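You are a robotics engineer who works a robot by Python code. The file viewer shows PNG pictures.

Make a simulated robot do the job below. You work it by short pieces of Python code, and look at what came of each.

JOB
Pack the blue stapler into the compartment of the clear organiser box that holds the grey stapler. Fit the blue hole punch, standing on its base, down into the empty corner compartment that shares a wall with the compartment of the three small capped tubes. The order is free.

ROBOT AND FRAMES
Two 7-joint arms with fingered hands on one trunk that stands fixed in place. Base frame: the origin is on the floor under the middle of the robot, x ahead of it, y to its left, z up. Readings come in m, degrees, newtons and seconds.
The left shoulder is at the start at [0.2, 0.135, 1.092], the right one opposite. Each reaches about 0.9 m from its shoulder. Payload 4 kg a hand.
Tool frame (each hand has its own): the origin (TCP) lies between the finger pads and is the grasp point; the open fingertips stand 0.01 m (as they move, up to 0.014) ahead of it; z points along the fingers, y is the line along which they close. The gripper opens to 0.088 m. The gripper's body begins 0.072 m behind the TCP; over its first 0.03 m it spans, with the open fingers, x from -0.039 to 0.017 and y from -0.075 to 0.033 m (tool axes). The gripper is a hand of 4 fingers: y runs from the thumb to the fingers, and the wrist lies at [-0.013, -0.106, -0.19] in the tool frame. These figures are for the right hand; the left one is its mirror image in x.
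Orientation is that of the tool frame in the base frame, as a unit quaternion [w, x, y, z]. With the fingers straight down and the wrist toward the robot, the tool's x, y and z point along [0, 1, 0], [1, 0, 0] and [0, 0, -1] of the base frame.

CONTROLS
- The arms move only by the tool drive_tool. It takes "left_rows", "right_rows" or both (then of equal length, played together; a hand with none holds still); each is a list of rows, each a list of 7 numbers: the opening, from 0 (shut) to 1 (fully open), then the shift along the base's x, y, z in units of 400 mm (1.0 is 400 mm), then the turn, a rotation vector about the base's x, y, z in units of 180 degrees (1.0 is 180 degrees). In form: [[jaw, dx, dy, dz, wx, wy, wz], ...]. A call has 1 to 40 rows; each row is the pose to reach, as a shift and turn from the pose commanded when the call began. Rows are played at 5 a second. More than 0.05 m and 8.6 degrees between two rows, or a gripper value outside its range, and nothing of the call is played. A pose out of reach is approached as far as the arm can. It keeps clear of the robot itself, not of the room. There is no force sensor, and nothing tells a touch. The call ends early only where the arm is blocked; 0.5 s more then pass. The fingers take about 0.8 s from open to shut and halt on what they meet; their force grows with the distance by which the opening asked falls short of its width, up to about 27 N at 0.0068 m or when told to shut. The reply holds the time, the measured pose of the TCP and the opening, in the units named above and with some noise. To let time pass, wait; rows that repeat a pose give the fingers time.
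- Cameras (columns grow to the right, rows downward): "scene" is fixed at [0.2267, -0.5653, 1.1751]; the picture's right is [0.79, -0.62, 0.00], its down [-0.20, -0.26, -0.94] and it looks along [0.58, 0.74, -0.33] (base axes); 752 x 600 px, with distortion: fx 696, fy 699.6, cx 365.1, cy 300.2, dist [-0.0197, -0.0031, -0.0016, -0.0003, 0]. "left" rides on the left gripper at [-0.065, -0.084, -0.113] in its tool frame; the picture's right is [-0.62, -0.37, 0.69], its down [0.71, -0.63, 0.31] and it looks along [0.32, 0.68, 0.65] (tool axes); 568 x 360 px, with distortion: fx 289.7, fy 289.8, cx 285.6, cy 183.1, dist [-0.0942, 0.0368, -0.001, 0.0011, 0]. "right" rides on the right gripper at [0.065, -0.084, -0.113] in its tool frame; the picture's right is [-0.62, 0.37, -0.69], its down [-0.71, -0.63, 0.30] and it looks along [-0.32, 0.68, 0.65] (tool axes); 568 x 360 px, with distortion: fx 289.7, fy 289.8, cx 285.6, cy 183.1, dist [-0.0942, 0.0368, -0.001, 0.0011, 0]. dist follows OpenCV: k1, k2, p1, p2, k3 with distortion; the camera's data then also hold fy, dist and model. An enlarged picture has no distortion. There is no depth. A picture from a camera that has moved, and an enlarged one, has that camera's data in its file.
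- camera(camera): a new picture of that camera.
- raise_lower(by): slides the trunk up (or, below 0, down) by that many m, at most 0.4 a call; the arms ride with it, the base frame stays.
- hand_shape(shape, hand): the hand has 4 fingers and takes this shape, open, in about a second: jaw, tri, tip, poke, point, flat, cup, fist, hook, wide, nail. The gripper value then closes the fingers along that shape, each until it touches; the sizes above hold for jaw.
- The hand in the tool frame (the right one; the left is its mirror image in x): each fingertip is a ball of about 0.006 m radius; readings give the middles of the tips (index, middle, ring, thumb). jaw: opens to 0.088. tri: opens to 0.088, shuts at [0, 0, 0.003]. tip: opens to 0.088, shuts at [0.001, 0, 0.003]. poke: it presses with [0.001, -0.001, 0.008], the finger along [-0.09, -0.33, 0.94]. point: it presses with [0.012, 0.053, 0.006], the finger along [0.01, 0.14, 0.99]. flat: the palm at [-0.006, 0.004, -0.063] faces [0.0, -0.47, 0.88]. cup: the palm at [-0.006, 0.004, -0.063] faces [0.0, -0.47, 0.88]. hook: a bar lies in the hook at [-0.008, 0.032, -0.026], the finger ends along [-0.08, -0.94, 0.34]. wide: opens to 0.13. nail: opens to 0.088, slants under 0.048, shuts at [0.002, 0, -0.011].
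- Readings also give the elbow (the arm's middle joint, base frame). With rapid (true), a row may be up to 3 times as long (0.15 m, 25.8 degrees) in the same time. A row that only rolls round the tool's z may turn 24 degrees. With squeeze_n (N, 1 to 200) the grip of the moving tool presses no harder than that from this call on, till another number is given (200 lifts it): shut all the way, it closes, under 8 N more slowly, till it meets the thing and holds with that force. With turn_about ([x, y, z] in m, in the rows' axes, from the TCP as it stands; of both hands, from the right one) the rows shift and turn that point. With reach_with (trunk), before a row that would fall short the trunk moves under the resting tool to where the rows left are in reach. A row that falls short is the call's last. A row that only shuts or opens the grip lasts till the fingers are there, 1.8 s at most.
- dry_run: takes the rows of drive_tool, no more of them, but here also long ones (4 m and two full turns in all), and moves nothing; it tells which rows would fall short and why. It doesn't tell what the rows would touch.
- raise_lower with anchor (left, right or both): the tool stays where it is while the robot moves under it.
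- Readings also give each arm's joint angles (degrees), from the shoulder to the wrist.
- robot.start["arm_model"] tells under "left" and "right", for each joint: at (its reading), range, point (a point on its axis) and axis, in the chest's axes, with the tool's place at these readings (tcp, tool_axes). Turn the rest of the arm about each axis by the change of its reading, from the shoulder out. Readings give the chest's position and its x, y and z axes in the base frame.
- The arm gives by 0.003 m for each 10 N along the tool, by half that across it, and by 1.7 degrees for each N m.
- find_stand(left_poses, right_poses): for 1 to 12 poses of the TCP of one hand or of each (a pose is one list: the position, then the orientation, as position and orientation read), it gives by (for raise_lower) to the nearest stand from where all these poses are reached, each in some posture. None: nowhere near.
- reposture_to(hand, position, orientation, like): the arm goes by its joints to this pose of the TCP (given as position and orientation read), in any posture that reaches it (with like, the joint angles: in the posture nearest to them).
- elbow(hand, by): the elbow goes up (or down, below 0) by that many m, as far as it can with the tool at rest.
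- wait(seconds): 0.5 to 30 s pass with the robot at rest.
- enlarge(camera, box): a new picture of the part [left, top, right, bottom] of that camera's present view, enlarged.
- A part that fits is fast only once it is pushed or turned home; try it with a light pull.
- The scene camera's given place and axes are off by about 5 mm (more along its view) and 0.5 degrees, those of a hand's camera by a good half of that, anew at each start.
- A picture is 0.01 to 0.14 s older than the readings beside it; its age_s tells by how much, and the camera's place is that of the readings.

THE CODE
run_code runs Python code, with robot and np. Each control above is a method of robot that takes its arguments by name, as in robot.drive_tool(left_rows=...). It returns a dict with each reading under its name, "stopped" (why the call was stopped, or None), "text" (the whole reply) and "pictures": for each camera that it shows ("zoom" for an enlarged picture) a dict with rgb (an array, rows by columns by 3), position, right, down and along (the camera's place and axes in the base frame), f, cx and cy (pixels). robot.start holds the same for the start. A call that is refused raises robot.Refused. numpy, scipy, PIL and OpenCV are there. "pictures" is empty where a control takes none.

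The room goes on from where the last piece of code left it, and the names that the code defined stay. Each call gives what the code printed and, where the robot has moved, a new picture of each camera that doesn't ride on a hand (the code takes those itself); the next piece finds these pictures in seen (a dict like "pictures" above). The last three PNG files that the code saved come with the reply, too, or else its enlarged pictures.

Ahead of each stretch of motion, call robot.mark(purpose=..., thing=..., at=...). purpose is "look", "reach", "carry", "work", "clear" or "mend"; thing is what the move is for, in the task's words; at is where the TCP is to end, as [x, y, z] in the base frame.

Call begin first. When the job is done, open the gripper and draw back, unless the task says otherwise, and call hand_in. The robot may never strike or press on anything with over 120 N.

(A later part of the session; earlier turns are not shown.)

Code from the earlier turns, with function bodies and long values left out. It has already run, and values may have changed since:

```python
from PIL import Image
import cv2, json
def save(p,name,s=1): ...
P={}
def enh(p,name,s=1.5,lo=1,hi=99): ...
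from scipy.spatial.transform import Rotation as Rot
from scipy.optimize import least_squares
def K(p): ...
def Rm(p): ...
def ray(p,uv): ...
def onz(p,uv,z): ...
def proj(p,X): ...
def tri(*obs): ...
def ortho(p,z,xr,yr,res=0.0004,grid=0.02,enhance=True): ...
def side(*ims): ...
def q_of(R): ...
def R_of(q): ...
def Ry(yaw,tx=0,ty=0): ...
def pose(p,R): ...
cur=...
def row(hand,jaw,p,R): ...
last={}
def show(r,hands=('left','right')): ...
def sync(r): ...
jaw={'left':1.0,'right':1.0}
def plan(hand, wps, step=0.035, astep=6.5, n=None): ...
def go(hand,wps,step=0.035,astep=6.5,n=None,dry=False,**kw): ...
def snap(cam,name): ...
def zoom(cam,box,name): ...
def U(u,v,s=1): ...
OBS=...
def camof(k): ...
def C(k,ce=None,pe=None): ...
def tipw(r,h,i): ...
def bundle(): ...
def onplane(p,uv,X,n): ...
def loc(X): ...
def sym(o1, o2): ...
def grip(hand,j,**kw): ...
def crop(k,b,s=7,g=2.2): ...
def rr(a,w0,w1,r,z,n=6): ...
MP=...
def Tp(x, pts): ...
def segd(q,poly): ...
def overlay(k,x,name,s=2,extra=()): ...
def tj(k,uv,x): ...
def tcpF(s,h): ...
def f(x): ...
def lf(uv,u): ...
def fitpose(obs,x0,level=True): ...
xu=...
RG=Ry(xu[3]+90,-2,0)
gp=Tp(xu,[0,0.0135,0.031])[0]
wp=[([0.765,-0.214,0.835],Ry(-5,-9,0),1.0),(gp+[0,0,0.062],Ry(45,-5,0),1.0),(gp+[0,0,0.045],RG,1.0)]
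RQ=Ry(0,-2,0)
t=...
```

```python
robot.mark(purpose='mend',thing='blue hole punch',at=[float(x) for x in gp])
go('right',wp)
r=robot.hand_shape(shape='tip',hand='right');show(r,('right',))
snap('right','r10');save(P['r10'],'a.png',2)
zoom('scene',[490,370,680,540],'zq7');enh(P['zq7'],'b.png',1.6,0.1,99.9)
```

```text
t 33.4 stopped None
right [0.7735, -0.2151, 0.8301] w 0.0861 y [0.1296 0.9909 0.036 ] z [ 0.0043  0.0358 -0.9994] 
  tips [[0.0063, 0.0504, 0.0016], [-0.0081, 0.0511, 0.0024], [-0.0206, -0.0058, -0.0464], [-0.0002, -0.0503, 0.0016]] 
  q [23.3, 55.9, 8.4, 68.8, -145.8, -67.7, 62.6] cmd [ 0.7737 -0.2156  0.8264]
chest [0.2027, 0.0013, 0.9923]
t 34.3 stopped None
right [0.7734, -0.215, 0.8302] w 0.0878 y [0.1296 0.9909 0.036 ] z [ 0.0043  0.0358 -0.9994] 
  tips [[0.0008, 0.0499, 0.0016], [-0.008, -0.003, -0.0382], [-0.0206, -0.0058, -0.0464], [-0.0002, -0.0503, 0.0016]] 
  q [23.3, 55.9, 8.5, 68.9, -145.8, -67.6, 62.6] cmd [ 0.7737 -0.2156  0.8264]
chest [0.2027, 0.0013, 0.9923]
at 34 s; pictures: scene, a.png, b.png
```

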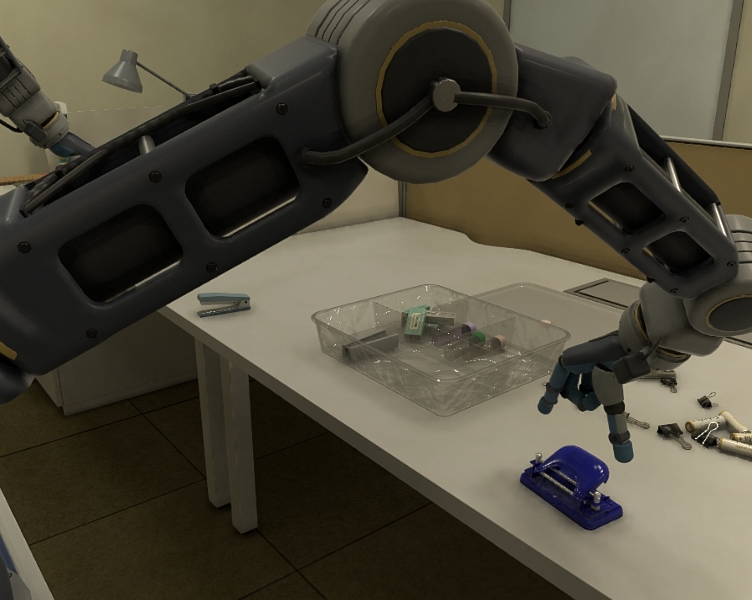

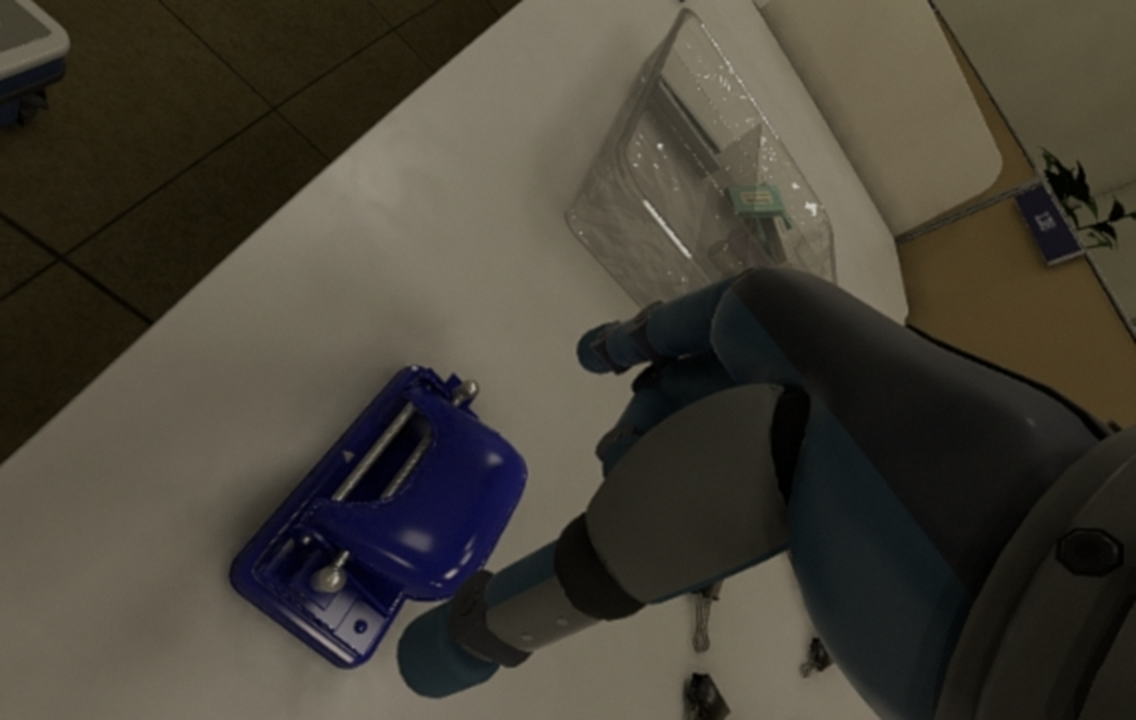

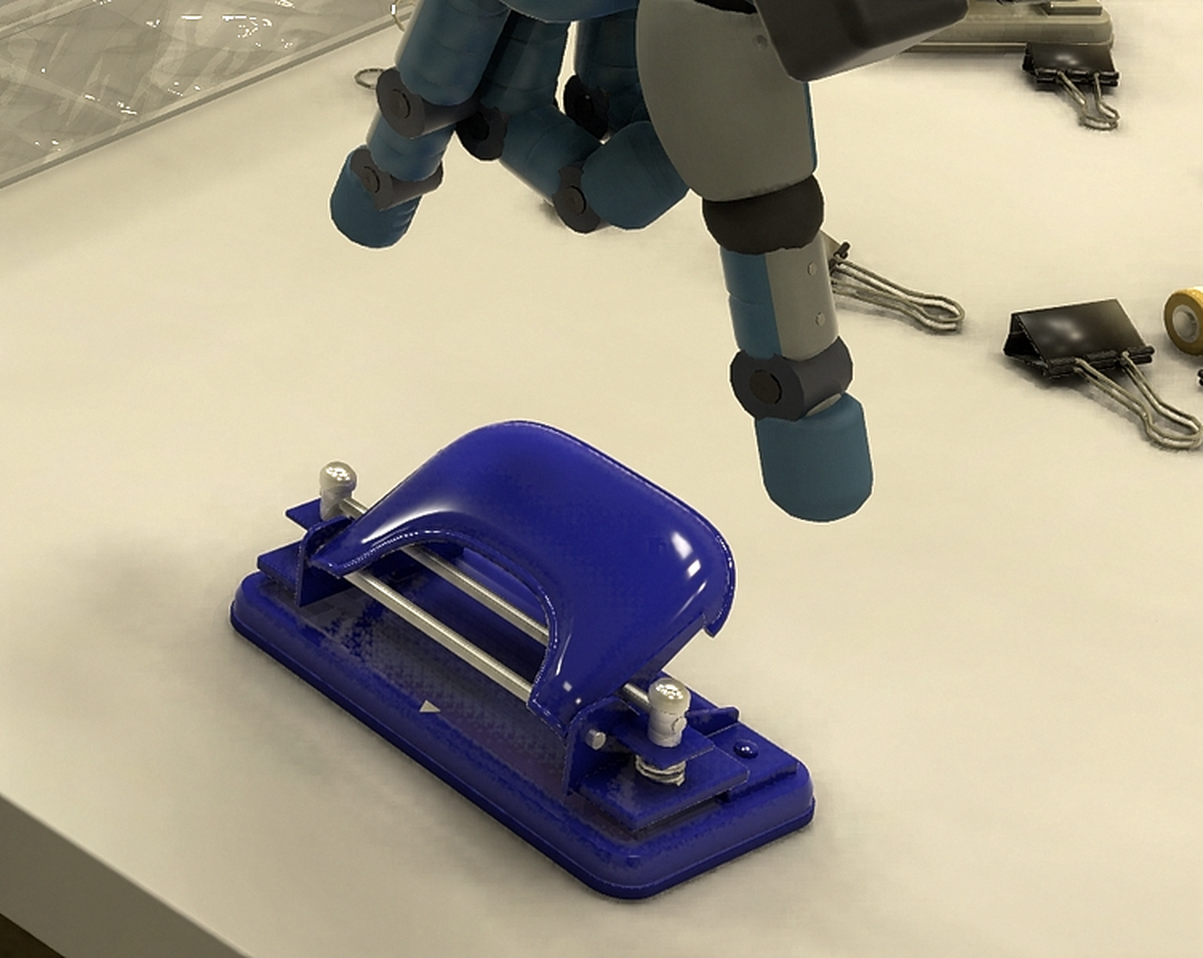

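```python
zoom('right',[105,170,280,345],'r10p');overlay('r10p',xu,'a.png',2.5)
```

```text
at 34 s; pictures: a.png
```

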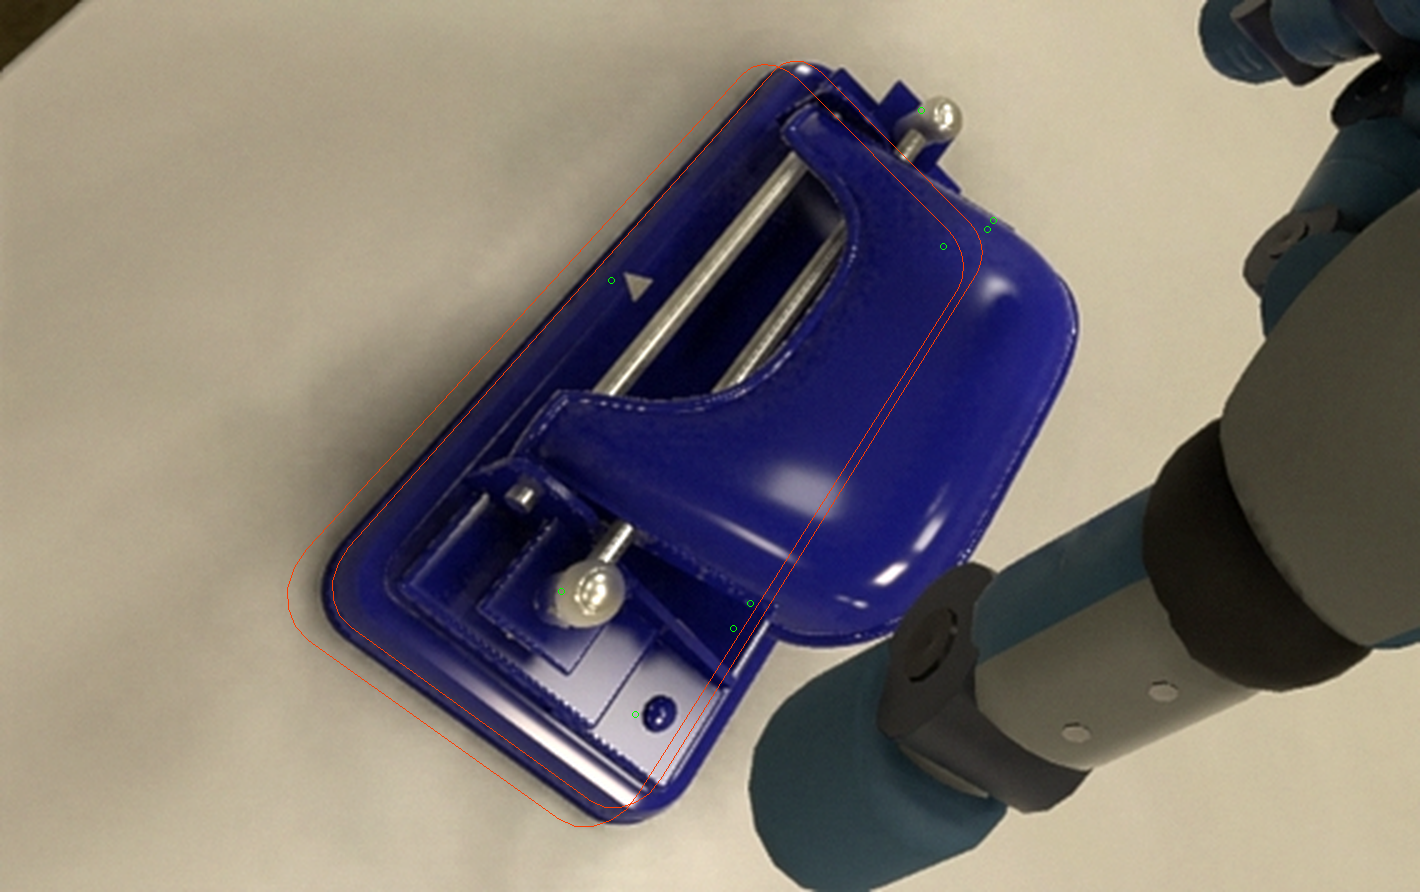

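```python
def pnp(k,s,pts,x):
    c0=C(k)
    def cam(e):
        p=dict(c0);p['position']=c0['position']+e[:3];R=Rm(c0)@Rot.from_rotvec(e[3:]).as_matrix();p['right'],p['down'],p['along']=R;return p
    def f(e):
        c=cam(e);out=[]
        for n,uv in pts:
            o,v=ray(c,U(*uv,s));out+=list(np.cross(Tp(x,MP[n])[0]-o,v)/0.0003)
        return out+list(e[:3]/0.004)+list(e[3:]/np.radians(0.4))
    r=least_squares(f,np.zeros(6),x_scale=0.001);print('cam shift mm',r.x[:3]*1000,'deg',np.degrees(r.x[3:]),'rms',np.sqrt(np.mean(r.fun[:-6]**2)*3)*0.3)
    return r.x
def Cs(k,e):
    c0=C(k);p=dict(c0);p['position']=c0['position']+e[:3];R=Rm(c0)@Rot.from_rotvec(e[3:]).as_matrix();p['right'],p['down'],p['along']=R;return p
def inP(X,x): return (Rot.from_euler('ZYX',x[3:],degrees=True).as_matrix().T@(np.array(X)-x[:3]))[[1,0,2]]
e=pnp('r10p',2.5,[('pinL',(941,118)),('pinR',(590,595)),('arrow',(637,289)),('rivR',(660,713)),('flapR',(776,606))],xu)
for n,a,b,i in[('thumb',(817,478),(440,648),3),('index',(373,210),(602,349),0)]:
    X,er=tri((C('zq7'),U(*a,1.6)),(Cs('r10',e),U(*b,2)));print(n,inP(X,xu),er,'reading',inP(tipw(last,'right',i),xu))
X,er=tri((C('zq7'),U(765,386,1.6)),(Cs('r10p',e),U(933,645,2.5)));Rr=R_of(last['right_orientation']);print('thumb IP in tool (by reading)',Rr.T@(X-last['right_position']),er)
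```

```text
cam shift mm [-2.7776 -0.8514  0.6729] deg [ 0.1925 -0.1074 -0.1104] rms 0.20621391903335068
thumb [-0.0512  0.0148  0.074 ] [0.0002 0.0002] reading [-0.0496  0.0135  0.0764]
index [0.05   0.0125 0.0791] [0.0009 0.0009] reading [0.0505 0.0122 0.08  ]
thumb IP in tool (by reading) [ 0.0078 -0.0465 -0.0135] [0.0003 0.0003]
at 34 s; pictures: none, as the robot has not moved
```

```python
gp2=Tp(xu,[0.0006,0.0132,0.0])[0];gp2[2]=0.7785
robot.mark(purpose='reach',thing='blue hole punch',at=[float(x) for x in gp2])
go('right',[(gp2,RG,0.95)],step=0.012)
snap('right','r11');zoom('right',[140,150,340,360],'r11p');enh(P['r11p'],'a.png',2.5,0.1,99.9)
zoom('scene',[515,425,640,535],'zq8');enh(P['zq8'],'b.png',2,0.1,99.9)
```

```text
t 35.7 stopped None
right [0.7729, -0.2158, 0.7788] w 0.0755 y [0.1296 0.9909 0.036 ] z [ 0.0043  0.0358 -0.9994] 
  tips [[0.0004, 0.0482, 0.0019], [-0.0066, -0.0036, -0.0388], [-0.0206, -0.0058, -0.0464], [0.0001, -0.0484, 0.0007]] 
  q [23.0, 60.4, 7.8, 69.0, -144.5, -64.2, 59.2] cmd [ 0.7734 -0.215   0.7785]
chest [0.2027, 0.0012, 0.9923]
at 37 s; pictures: scene, a.png, b.png
```

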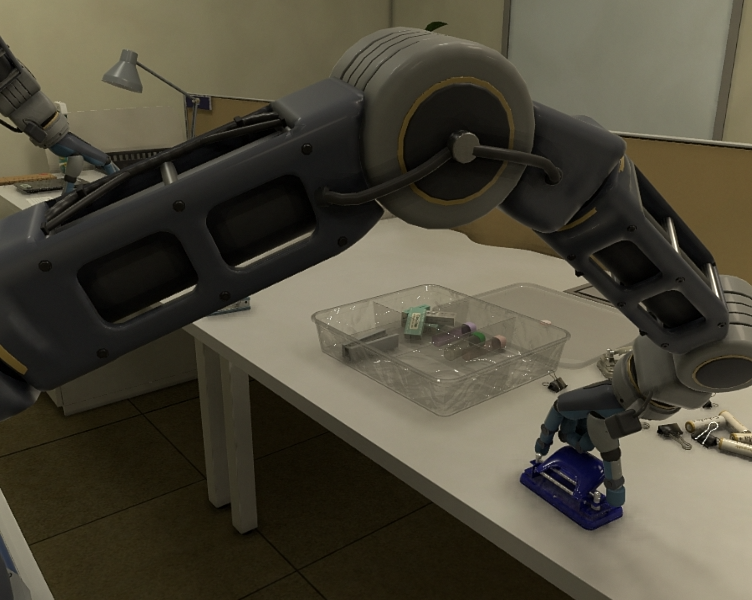

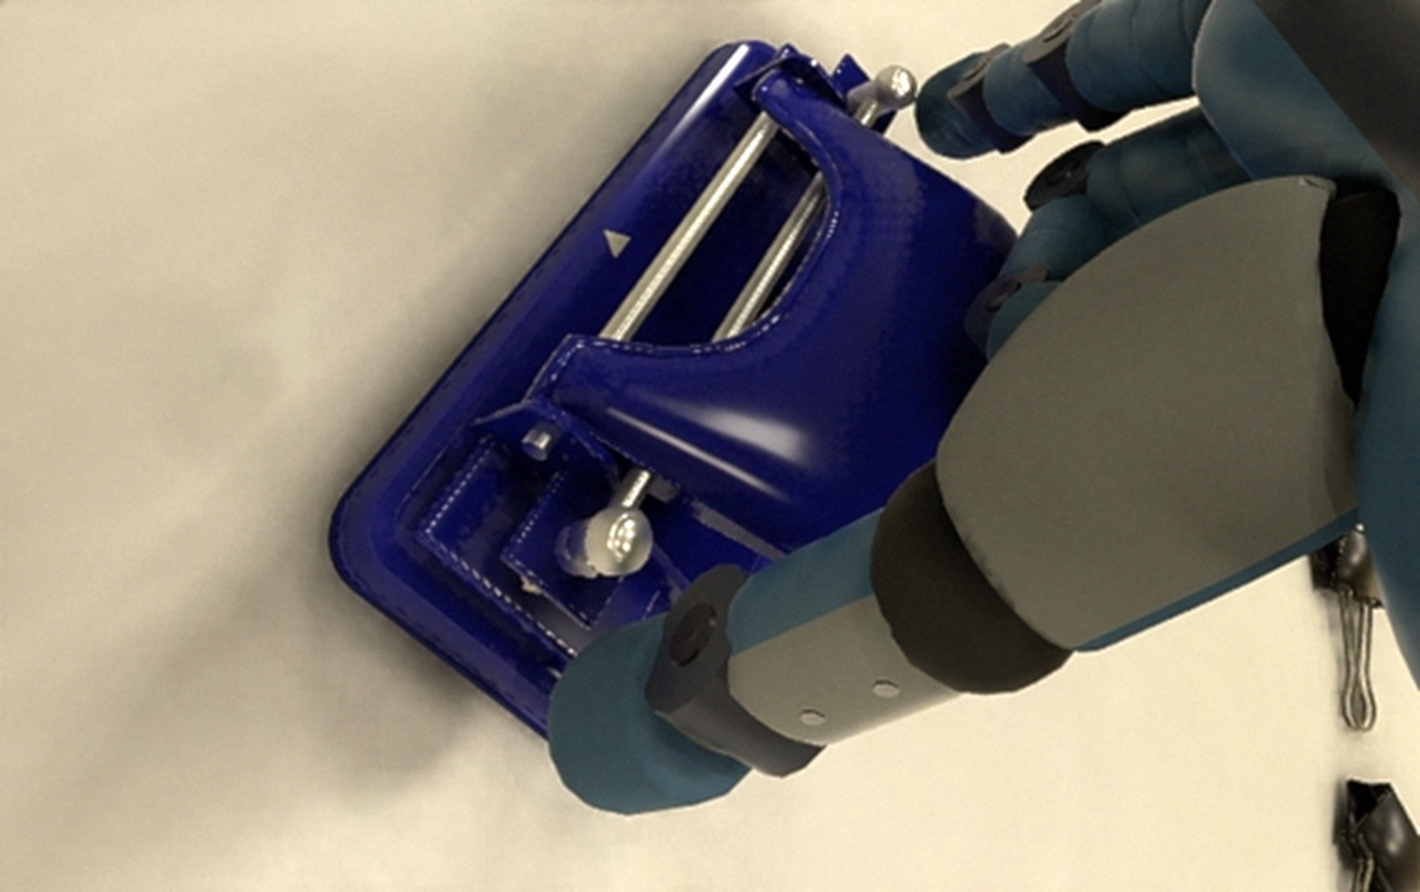

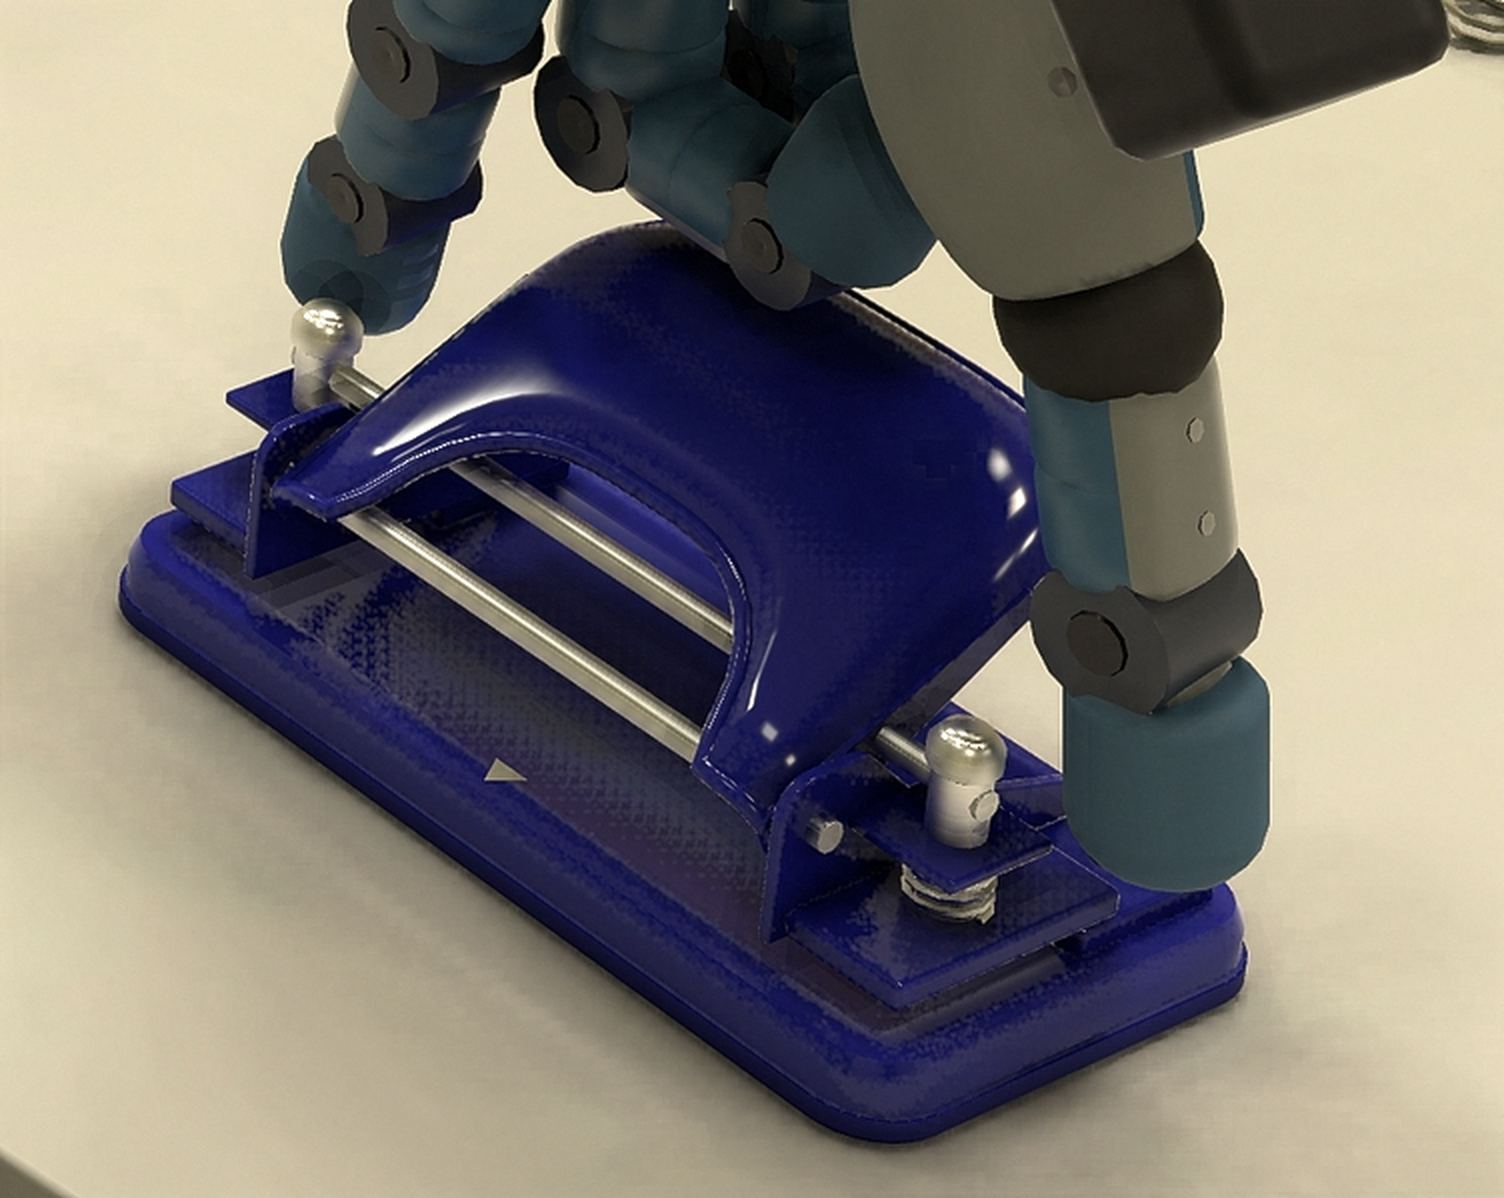

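```python
e=pnp('r11p',2.5,[('pinL',(895,87)),('pinR',(619,540)),('arrow',(616,243))],xu)
for n,a,b,i in[('thumb',(1167,815),(628,728),3),('index',(358,275),(957,115),0)]:
    X,er=tri((C('zq8'),U(*a,2)),(Cs('r11p',e),U(*b,2.5)));print(n,inP(X,xu),er,'reading',inP(tipw(last,'right',i),xu))
for n,a,b in[('thumb IP',(1097,643),(693,632)),('index DIP',(343,198),(975,77)),('mid DIP',(760,245),(1000,297)),('mid PIP',(575,125),(1063,172))]:
    X,er=tri((C('zq8'),U(*a,2)),(Cs('r11p',e),U(*b,2.5)));print(n,inP(X,xu),er)
print(proj(C('zq8'),Tp(xu,[MP['pinL'],MP['pinR'],MP['arrow']]))*2+.5)
```

```text
cam shift mm [-0.7331  0.0047  1.6017] deg [ 0.0708 -0.0195 -0.1255] rms 0.11146683357498399
thumb [-0.0518  0.0133  0.0257] [0.0006 0.0006] reading [-0.0486  0.0128  0.026 ]
index [0.0487 0.0126 0.0281] [0.0005 0.0005] reading [0.048  0.0122 0.0283]
thumb IP [-0.0483  0.0046  0.0443] [0.0001 0.0001]
index DIP [0.0452 0.0064 0.0394] [0.0004 0.0004]
mid DIP [0.0017 0.0151 0.0544] [0.0003 0.0003]
mid PIP [0.027  0.0169 0.0541] [0.0001 0.0001]
[[325.3621 328.7433]
 [968.9426 750.2586]
 [503.0322 776.0695]]
at 37 s; pictures: none, as the robot has not moved
```

```python
gp3=Tp(xu,[0.0014,0.0139,0.0])[0];gp3[2]=0.7803
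rows=[row('right',0.95,gp3,RG),row('right',0.0,gp3,RG)]
r=robot.drive_tool(right_rows=rows,squeeze_n=14);cur['right']=(gp3,RG);jaw['right']=0.0;show(r,('right',))
print([inP(tipw(last,'right',i),xu) for i in (0,3)])
snap('right','r12');zoom('right',[140,150,340,360],'r12p');enh(P['r12p'],'a.png',2.5,0.1,99.9)
zoom('scene',[515,425,640,535],'zq9');enh(P['zq9'],'b.png',2,0.1,99.9)
```

```text
t 40.4 stopped None
right [0.7746, -0.2149, 0.7807] w 0.0576 y [0.1316 0.9906 0.036 ] z [ 0.0044  0.0358 -0.9994] 
  tips [[-0.0002, 0.0342, 0.003], [-0.0075, -0.0022, -0.0438], [-0.0213, -0.0061, -0.0498], [0.0001, -0.0351, 0.0025]] 
  q [22.9, 60.3, 7.7, 68.8, -144.5, -64.3, 59.5] cmd [ 0.7742 -0.2143  0.7803]
chest [0.2027, 0.0012, 0.9923]
[array([0.0351, 0.0145, 0.0286]), array([-0.0341,  0.0142,  0.0266])]
at 40 s; pictures: scene, a.png, b.png
```

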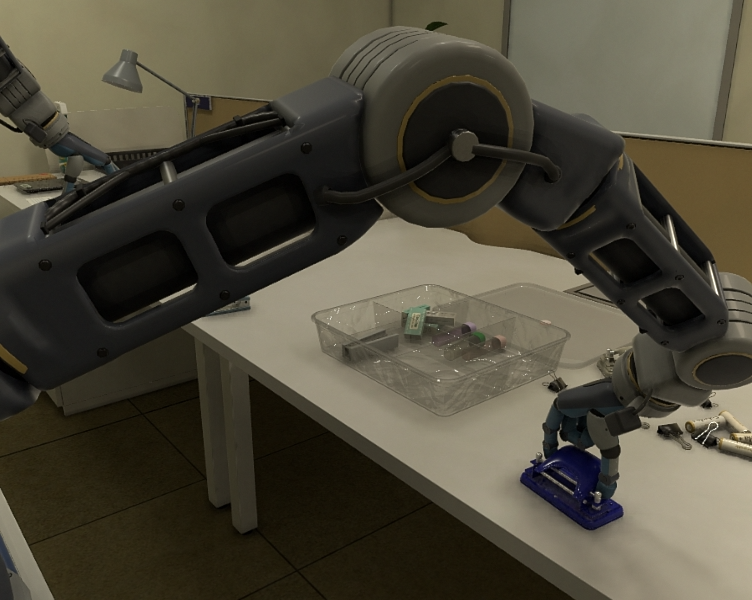

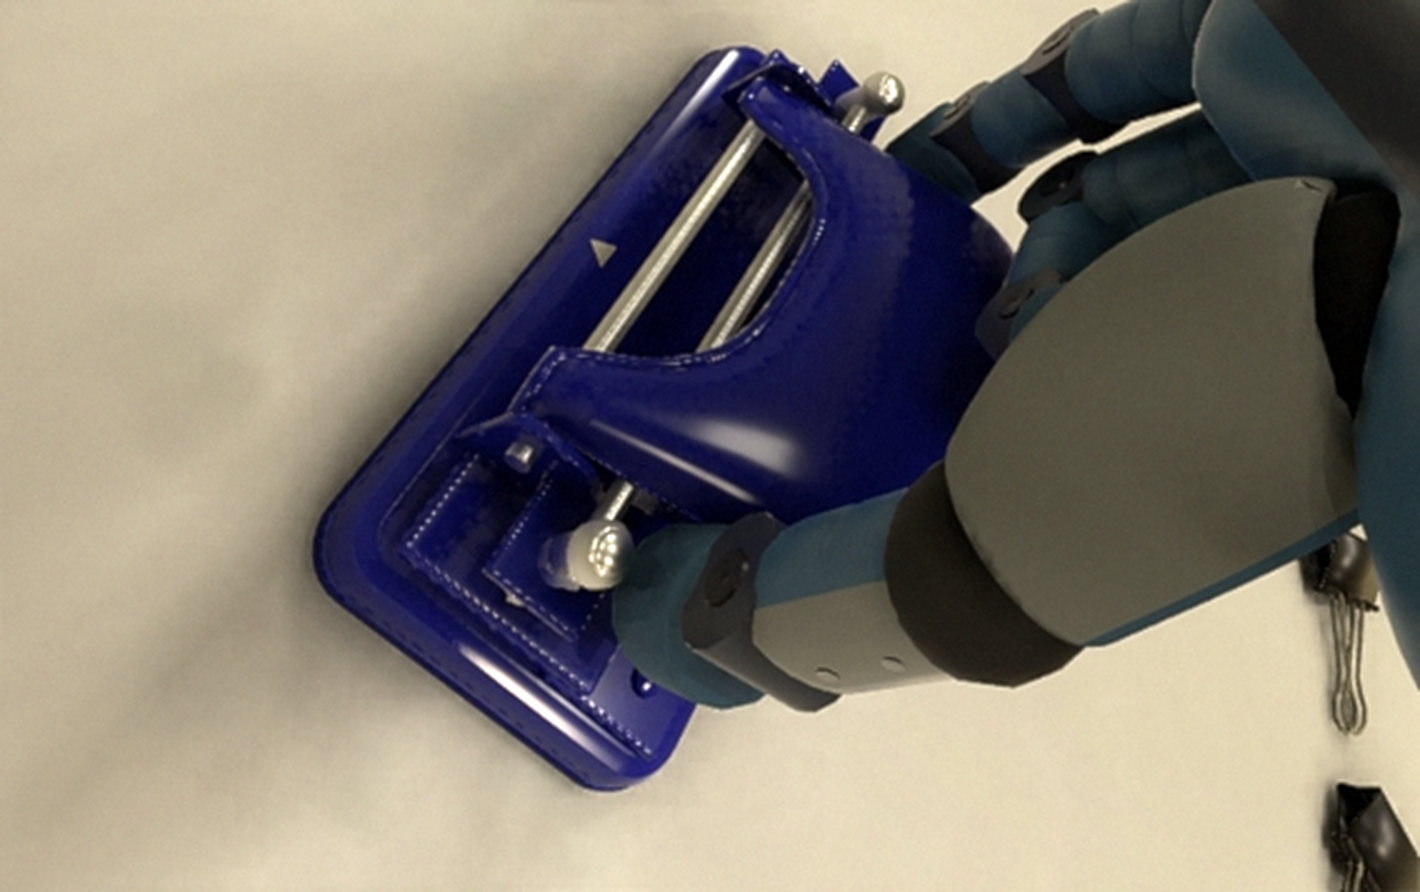

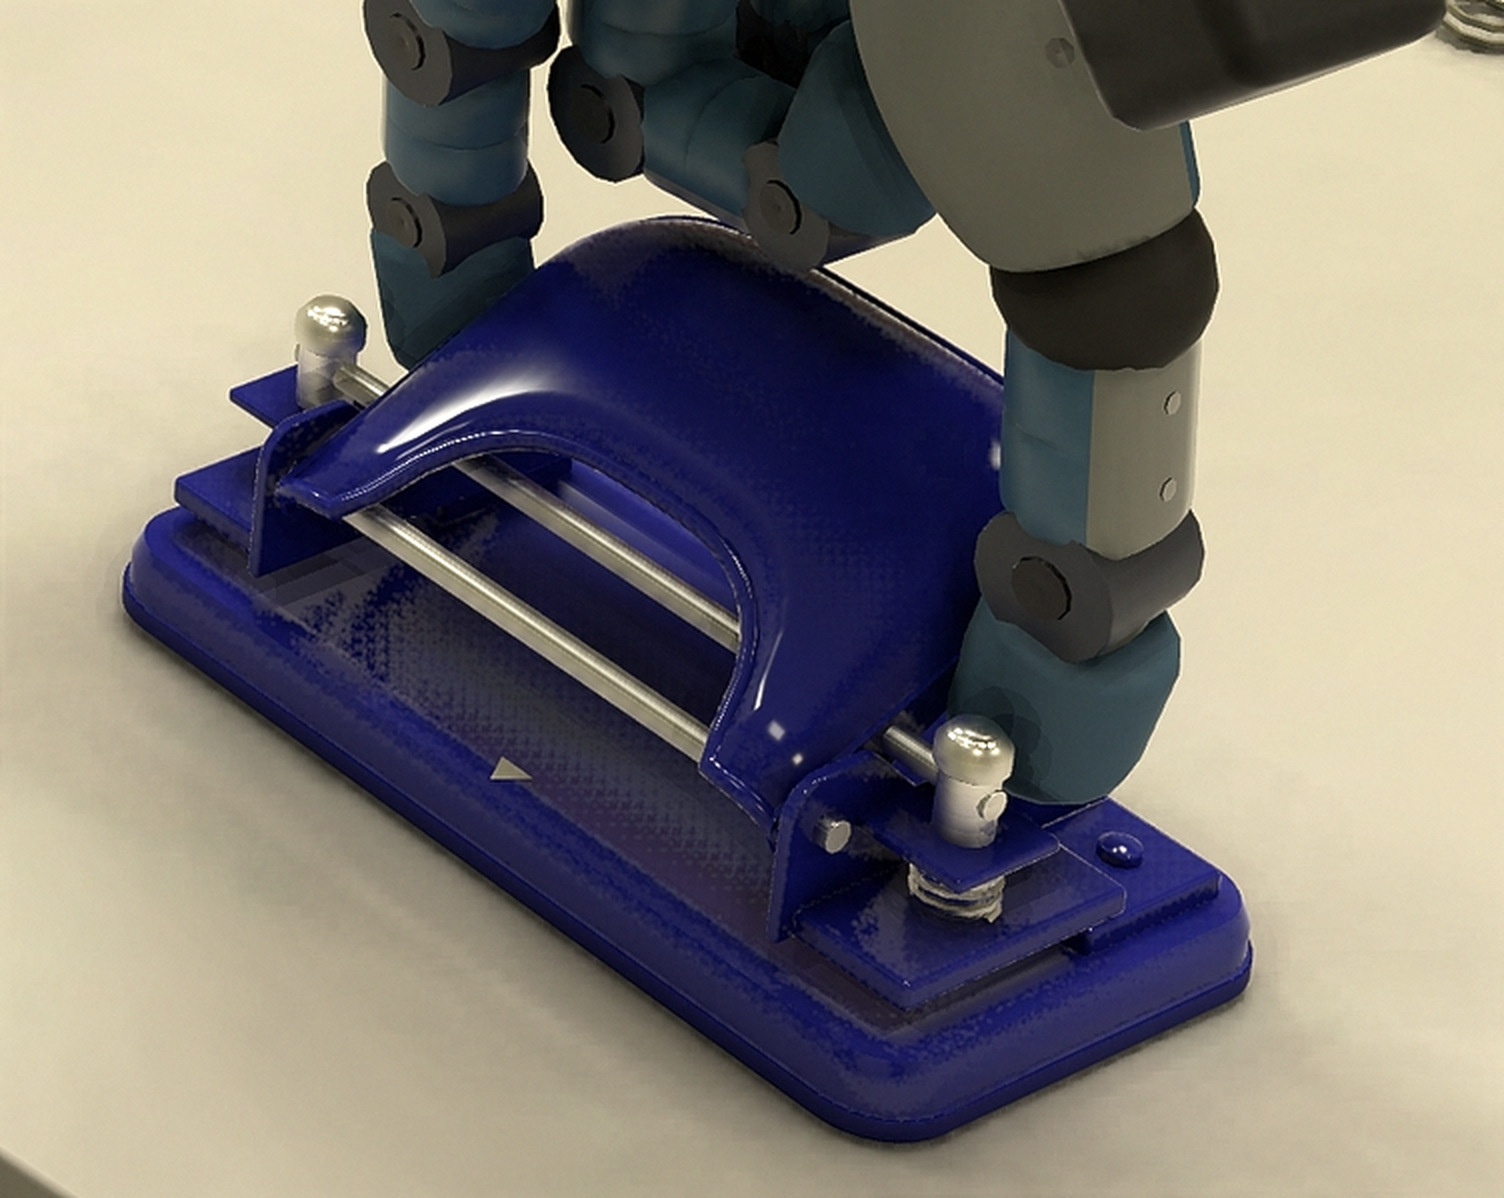

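```python
robot.mark(purpose='carry',thing='blue hole punch',at=[0.951,0.024,0.782])
def diff(ka,kb,name,s=2):
    a=P[ka]['rgb'].astype(float);b=P[kb]['rgb'].astype(float)
    a=a[...,2]*.5+a[...,1]*.5;b=b[...,2]*.5+b[...,1]*.5
    a/=np.percentile(a,99);b/=np.percentile(b,99)
    o=np.clip(np.stack([a,b,b],2),0,1)**0.7*255;im=Image.fromarray(o.astype(np.uint8));im.resize((im.width*s,im.height*s),Image.BICUBIC).save(name)
def track(ka,kb,pts,s=2.5,h=14):
    a=cv2.cvtColor(P[ka]['rgb'],cv2.COLOR_RGB2GRAY).astype(np.float32);b=cv2.cvtColor(P[kb]['rgb'],cv2.COLOR_RGB2GRAY).astype(np.float32);out=[]
    for n,uv in pts:
        x,y=[int(round(t)) for t in U(*uv,s)];T=a[y-h:y+h+1,x-h:x+h+1];m=cv2.matchTemplate(b,T,cv2.TM_CCOEFF_NORMED)
        mk=np.full_like(m,-2);y0,x0=max(0,y-h-30),max(0,x-h-30);mk[y0:y-h+31,x0:x-h+31]=m[y0:y-h+31,x0:x-h+31]
        j,i=np.unravel_index(mk.argmax(),m.shape)
        def sub(l,c,r): return 0.5*(l-r)/(l-2*c+r)
        dx=i+h-x+sub(*m[j,i-1:i+2]);dy=j+h-y+sub(*m[j-1:j+2,i]);print('  ',n,'%.1f %.1f q %.2f'%(dx,dy,m[j,i]));out.append((n,(uv[0]+dx*s,uv[1]+dy*s)))
    return out
TP=[('pinL',(884,93)),('pinR',(599,554)),('arrow',(603,252))]
go('right',[(gp3+[0.002,0.001,0.009],RG,0.0)],step=0.003)
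zoom('right',[140,150,340,360],'r13p');track('r12p','r13p',TP);diff('r12p','r13p','a.png')
zoom('scene',[515,420,640,530],'zq10');enh(P['zq10'],'b.png',1.5,0.1,99.9)
```

```text
t 41.5 stopped None
right [0.7765, -0.2137, 0.7908] w 0.0573 y [0.1296 0.9909 0.036 ] z [ 0.0043  0.0358 -0.9994] 
  tips [[0.001, 0.0344, 0.004], [-0.0071, -0.0019, -0.0492], [-0.021, -0.0039, -0.0546], [0.0001, -0.0351, 0.0025]] 
  q [22.6, 59.6, 7.5, 68.6, -144.4, -65.1, 60.1] cmd [ 0.7762 -0.2133  0.7893]
chest [0.2027, 0.0012, 0.9923]
   pinL -3.0 -1.3 q 0.97
   pinR -0.7 0.7 q 0.96
   arrow -1.9 1.9 q 0.93
at 42 s; pictures: scene, a.png, b.png
```

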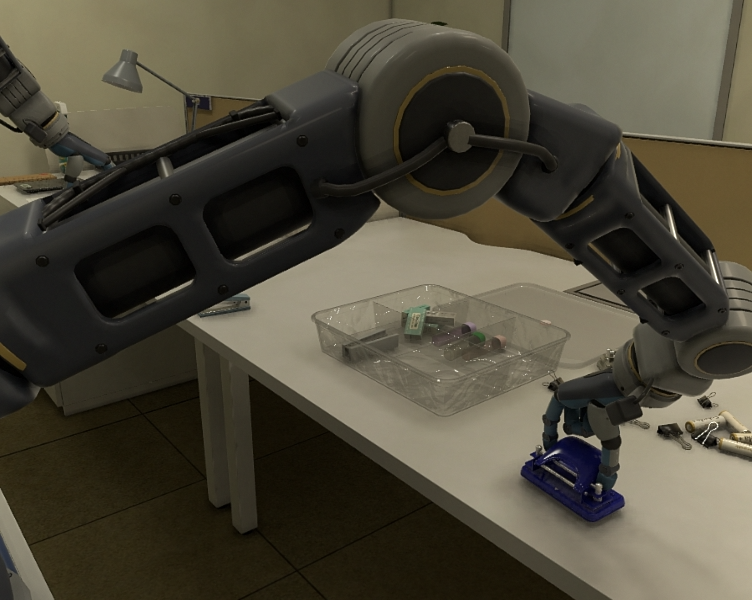

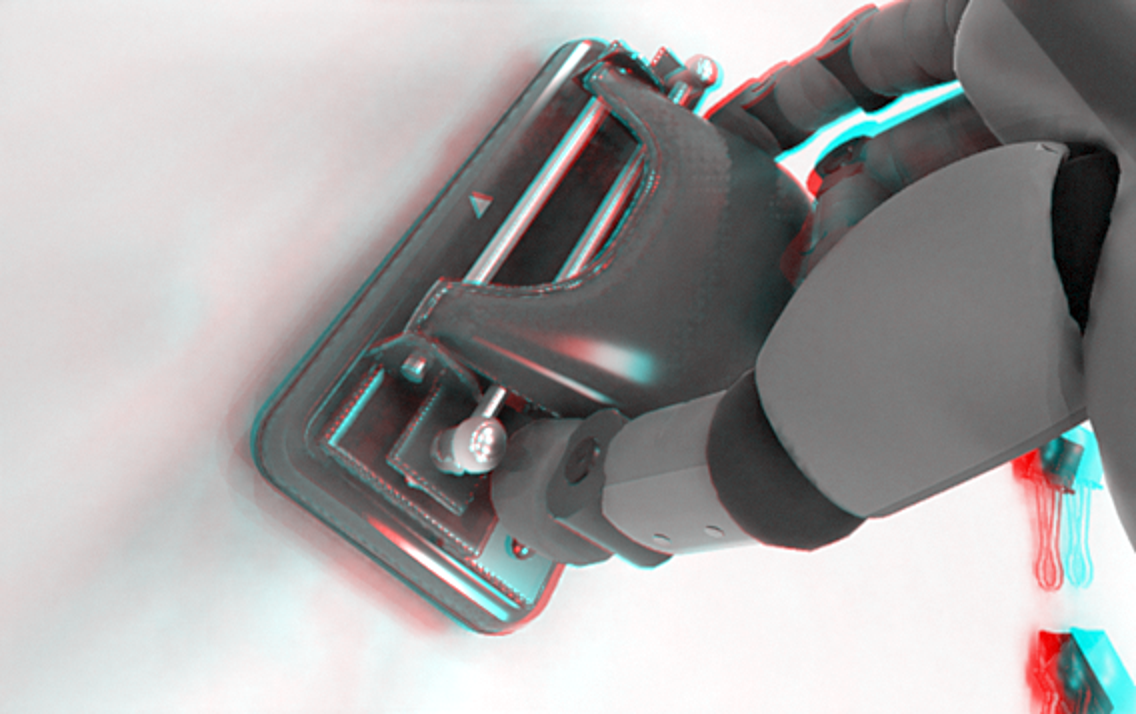

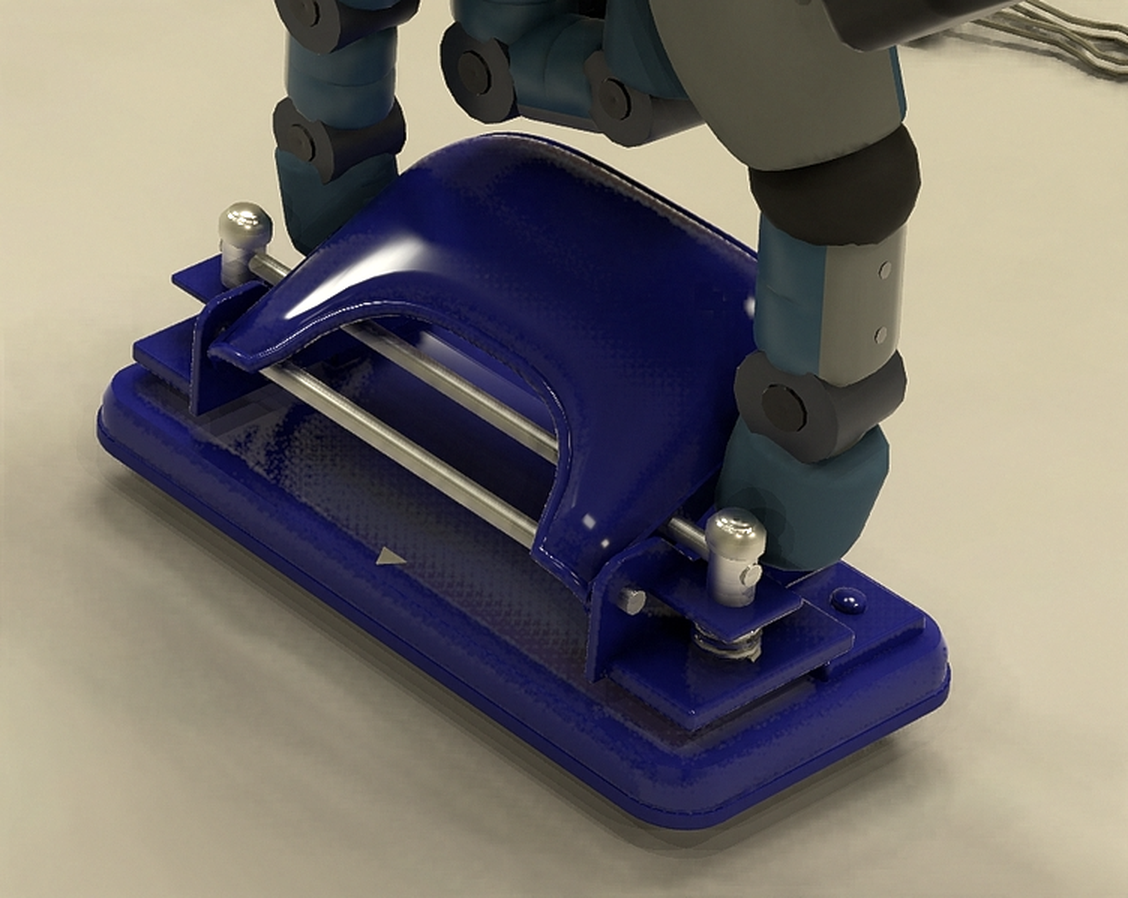

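```python
go('right',[([0.825,-0.155,0.794],Ry(60,-2,0),0.0)],step=0.013,astep=4)
zoom('right',[140,150,340,360],'r14p');track('r12p','r14p',TP);diff('r13p','r14p','a.png')
zoom('scene',[490,370,650,510],'zq11');enh(P['zq11'],'b.png',1.5,0.1,99.9)
```

```text
t 43.5 stopped None
right [0.8249, -0.1556, 0.7965] w 0.0573 y [0.4983 0.8663 0.0344] z [ 0.0146  0.0313 -0.9994] 
  tips [[0.001, 0.0344, 0.004], [-0.0071, -0.0019, -0.0492], [-0.021, -0.0039, -0.0546], [0.0001, -0.0351, 0.0025]] 
  q [15.3, 57.1, 5.4, 72.4, -133.7, -48.0, 76.0] cmd [ 0.825 -0.155  0.794]
chest [0.2027, 0.0013, 0.9923]
   pinL -3.1 -1.2 q 0.95
   pinR -2.1 -0.4 q 0.90
   arrow -2.1 1.8 q 0.89
at 44 s; pictures: scene, a.png, b.png
```

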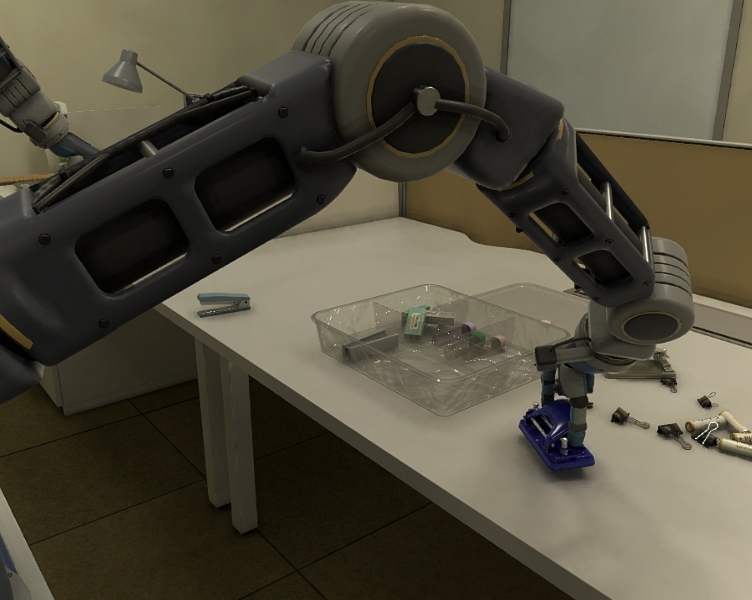

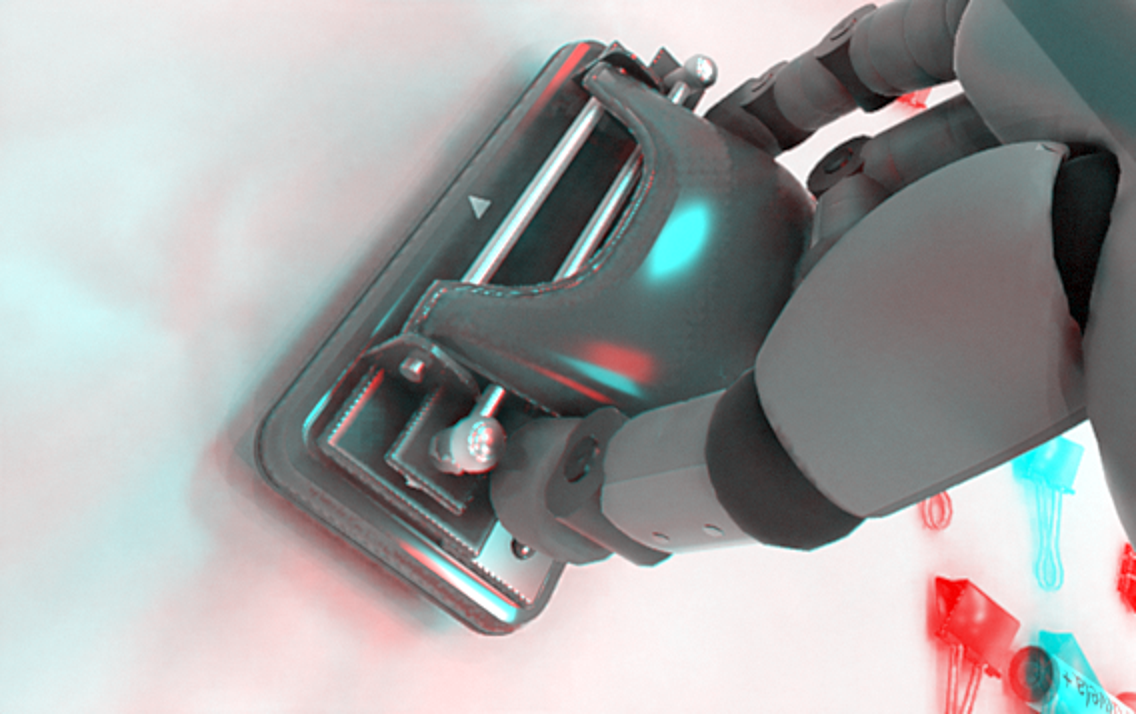

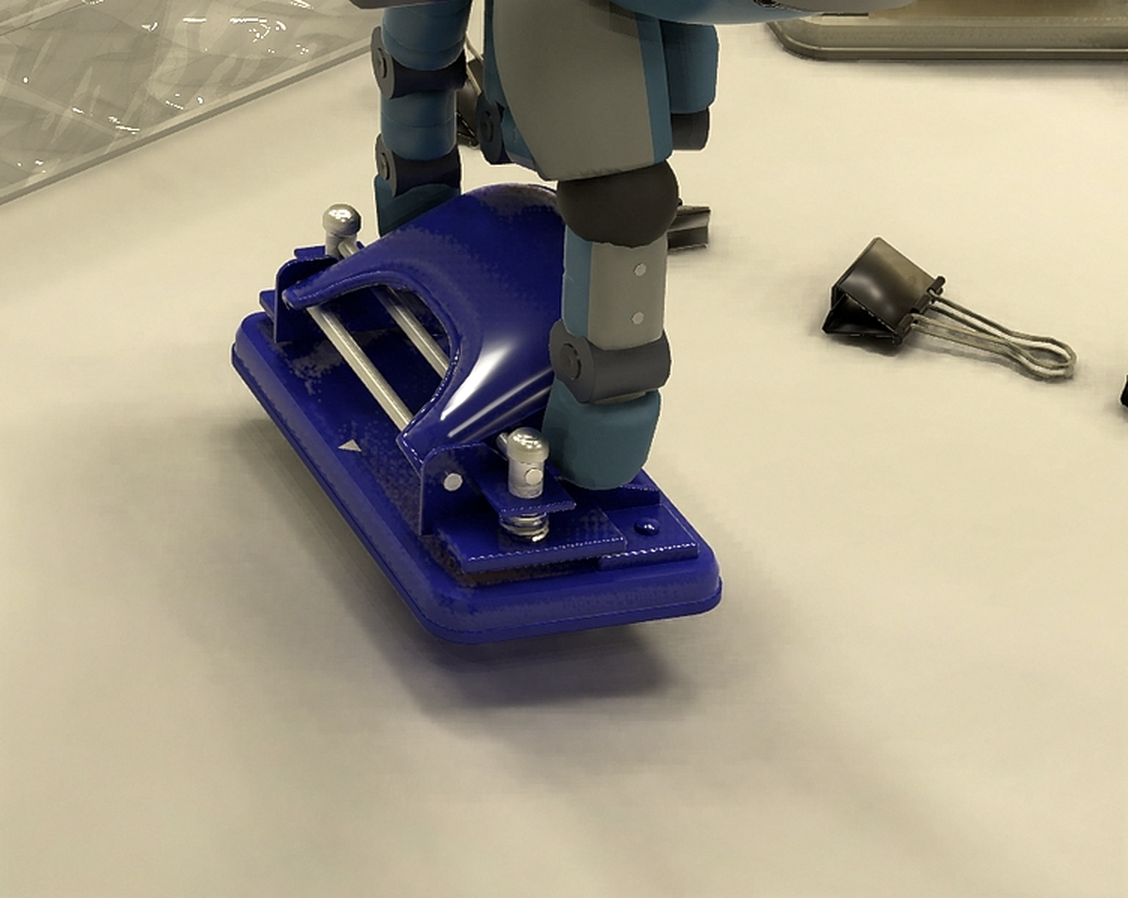

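```python
go('right',[([0.848,-0.118,0.846],Ry(46,-2,0),0.0),([0.912,-0.028,0.860],Ry(15,-2,0),0.0),([0.952,0.024,0.848],RQ,0.0)],step=0.017,astep=4)
snap('right','r15');zoom('right',[140,150,340,360],'r15p');pts=track('r12p','r15p',TP);enh(P['r15p'],'a.png',2.5,0.1,99.9)
zoom('scene',[450,265,590,405],'zq12');enh(P['zq12'],'b.png',2,0.1,99.9)
```

```text
t 47.8 stopped None
right [0.953, 0.0243, 0.8495] w 0.0573 y [ 0.9993 -0.      0.0382] z [ 0.0382  0.0014 -0.9993] 
  tips [[-0.0002, 0.0337, 0.0046], [-0.0071, -0.0019, -0.0492], [-0.0204, -0.0024, -0.0549], [0.0001, -0.0351, 0.0025]] 
  q [-28.8, 71.3, -48.5, 45.5, -128.6, -38.0, 172.9] cmd [0.952 0.024 0.848]
chest [0.2012, -0.0001, 0.9886]
   pinL -2.9 0.4 q 0.87
   pinR -4.0 -1.4 q 0.80
   arrow -1.0 4.5 q 0.70
at 48 s; pictures: scene, a.png, b.png
```

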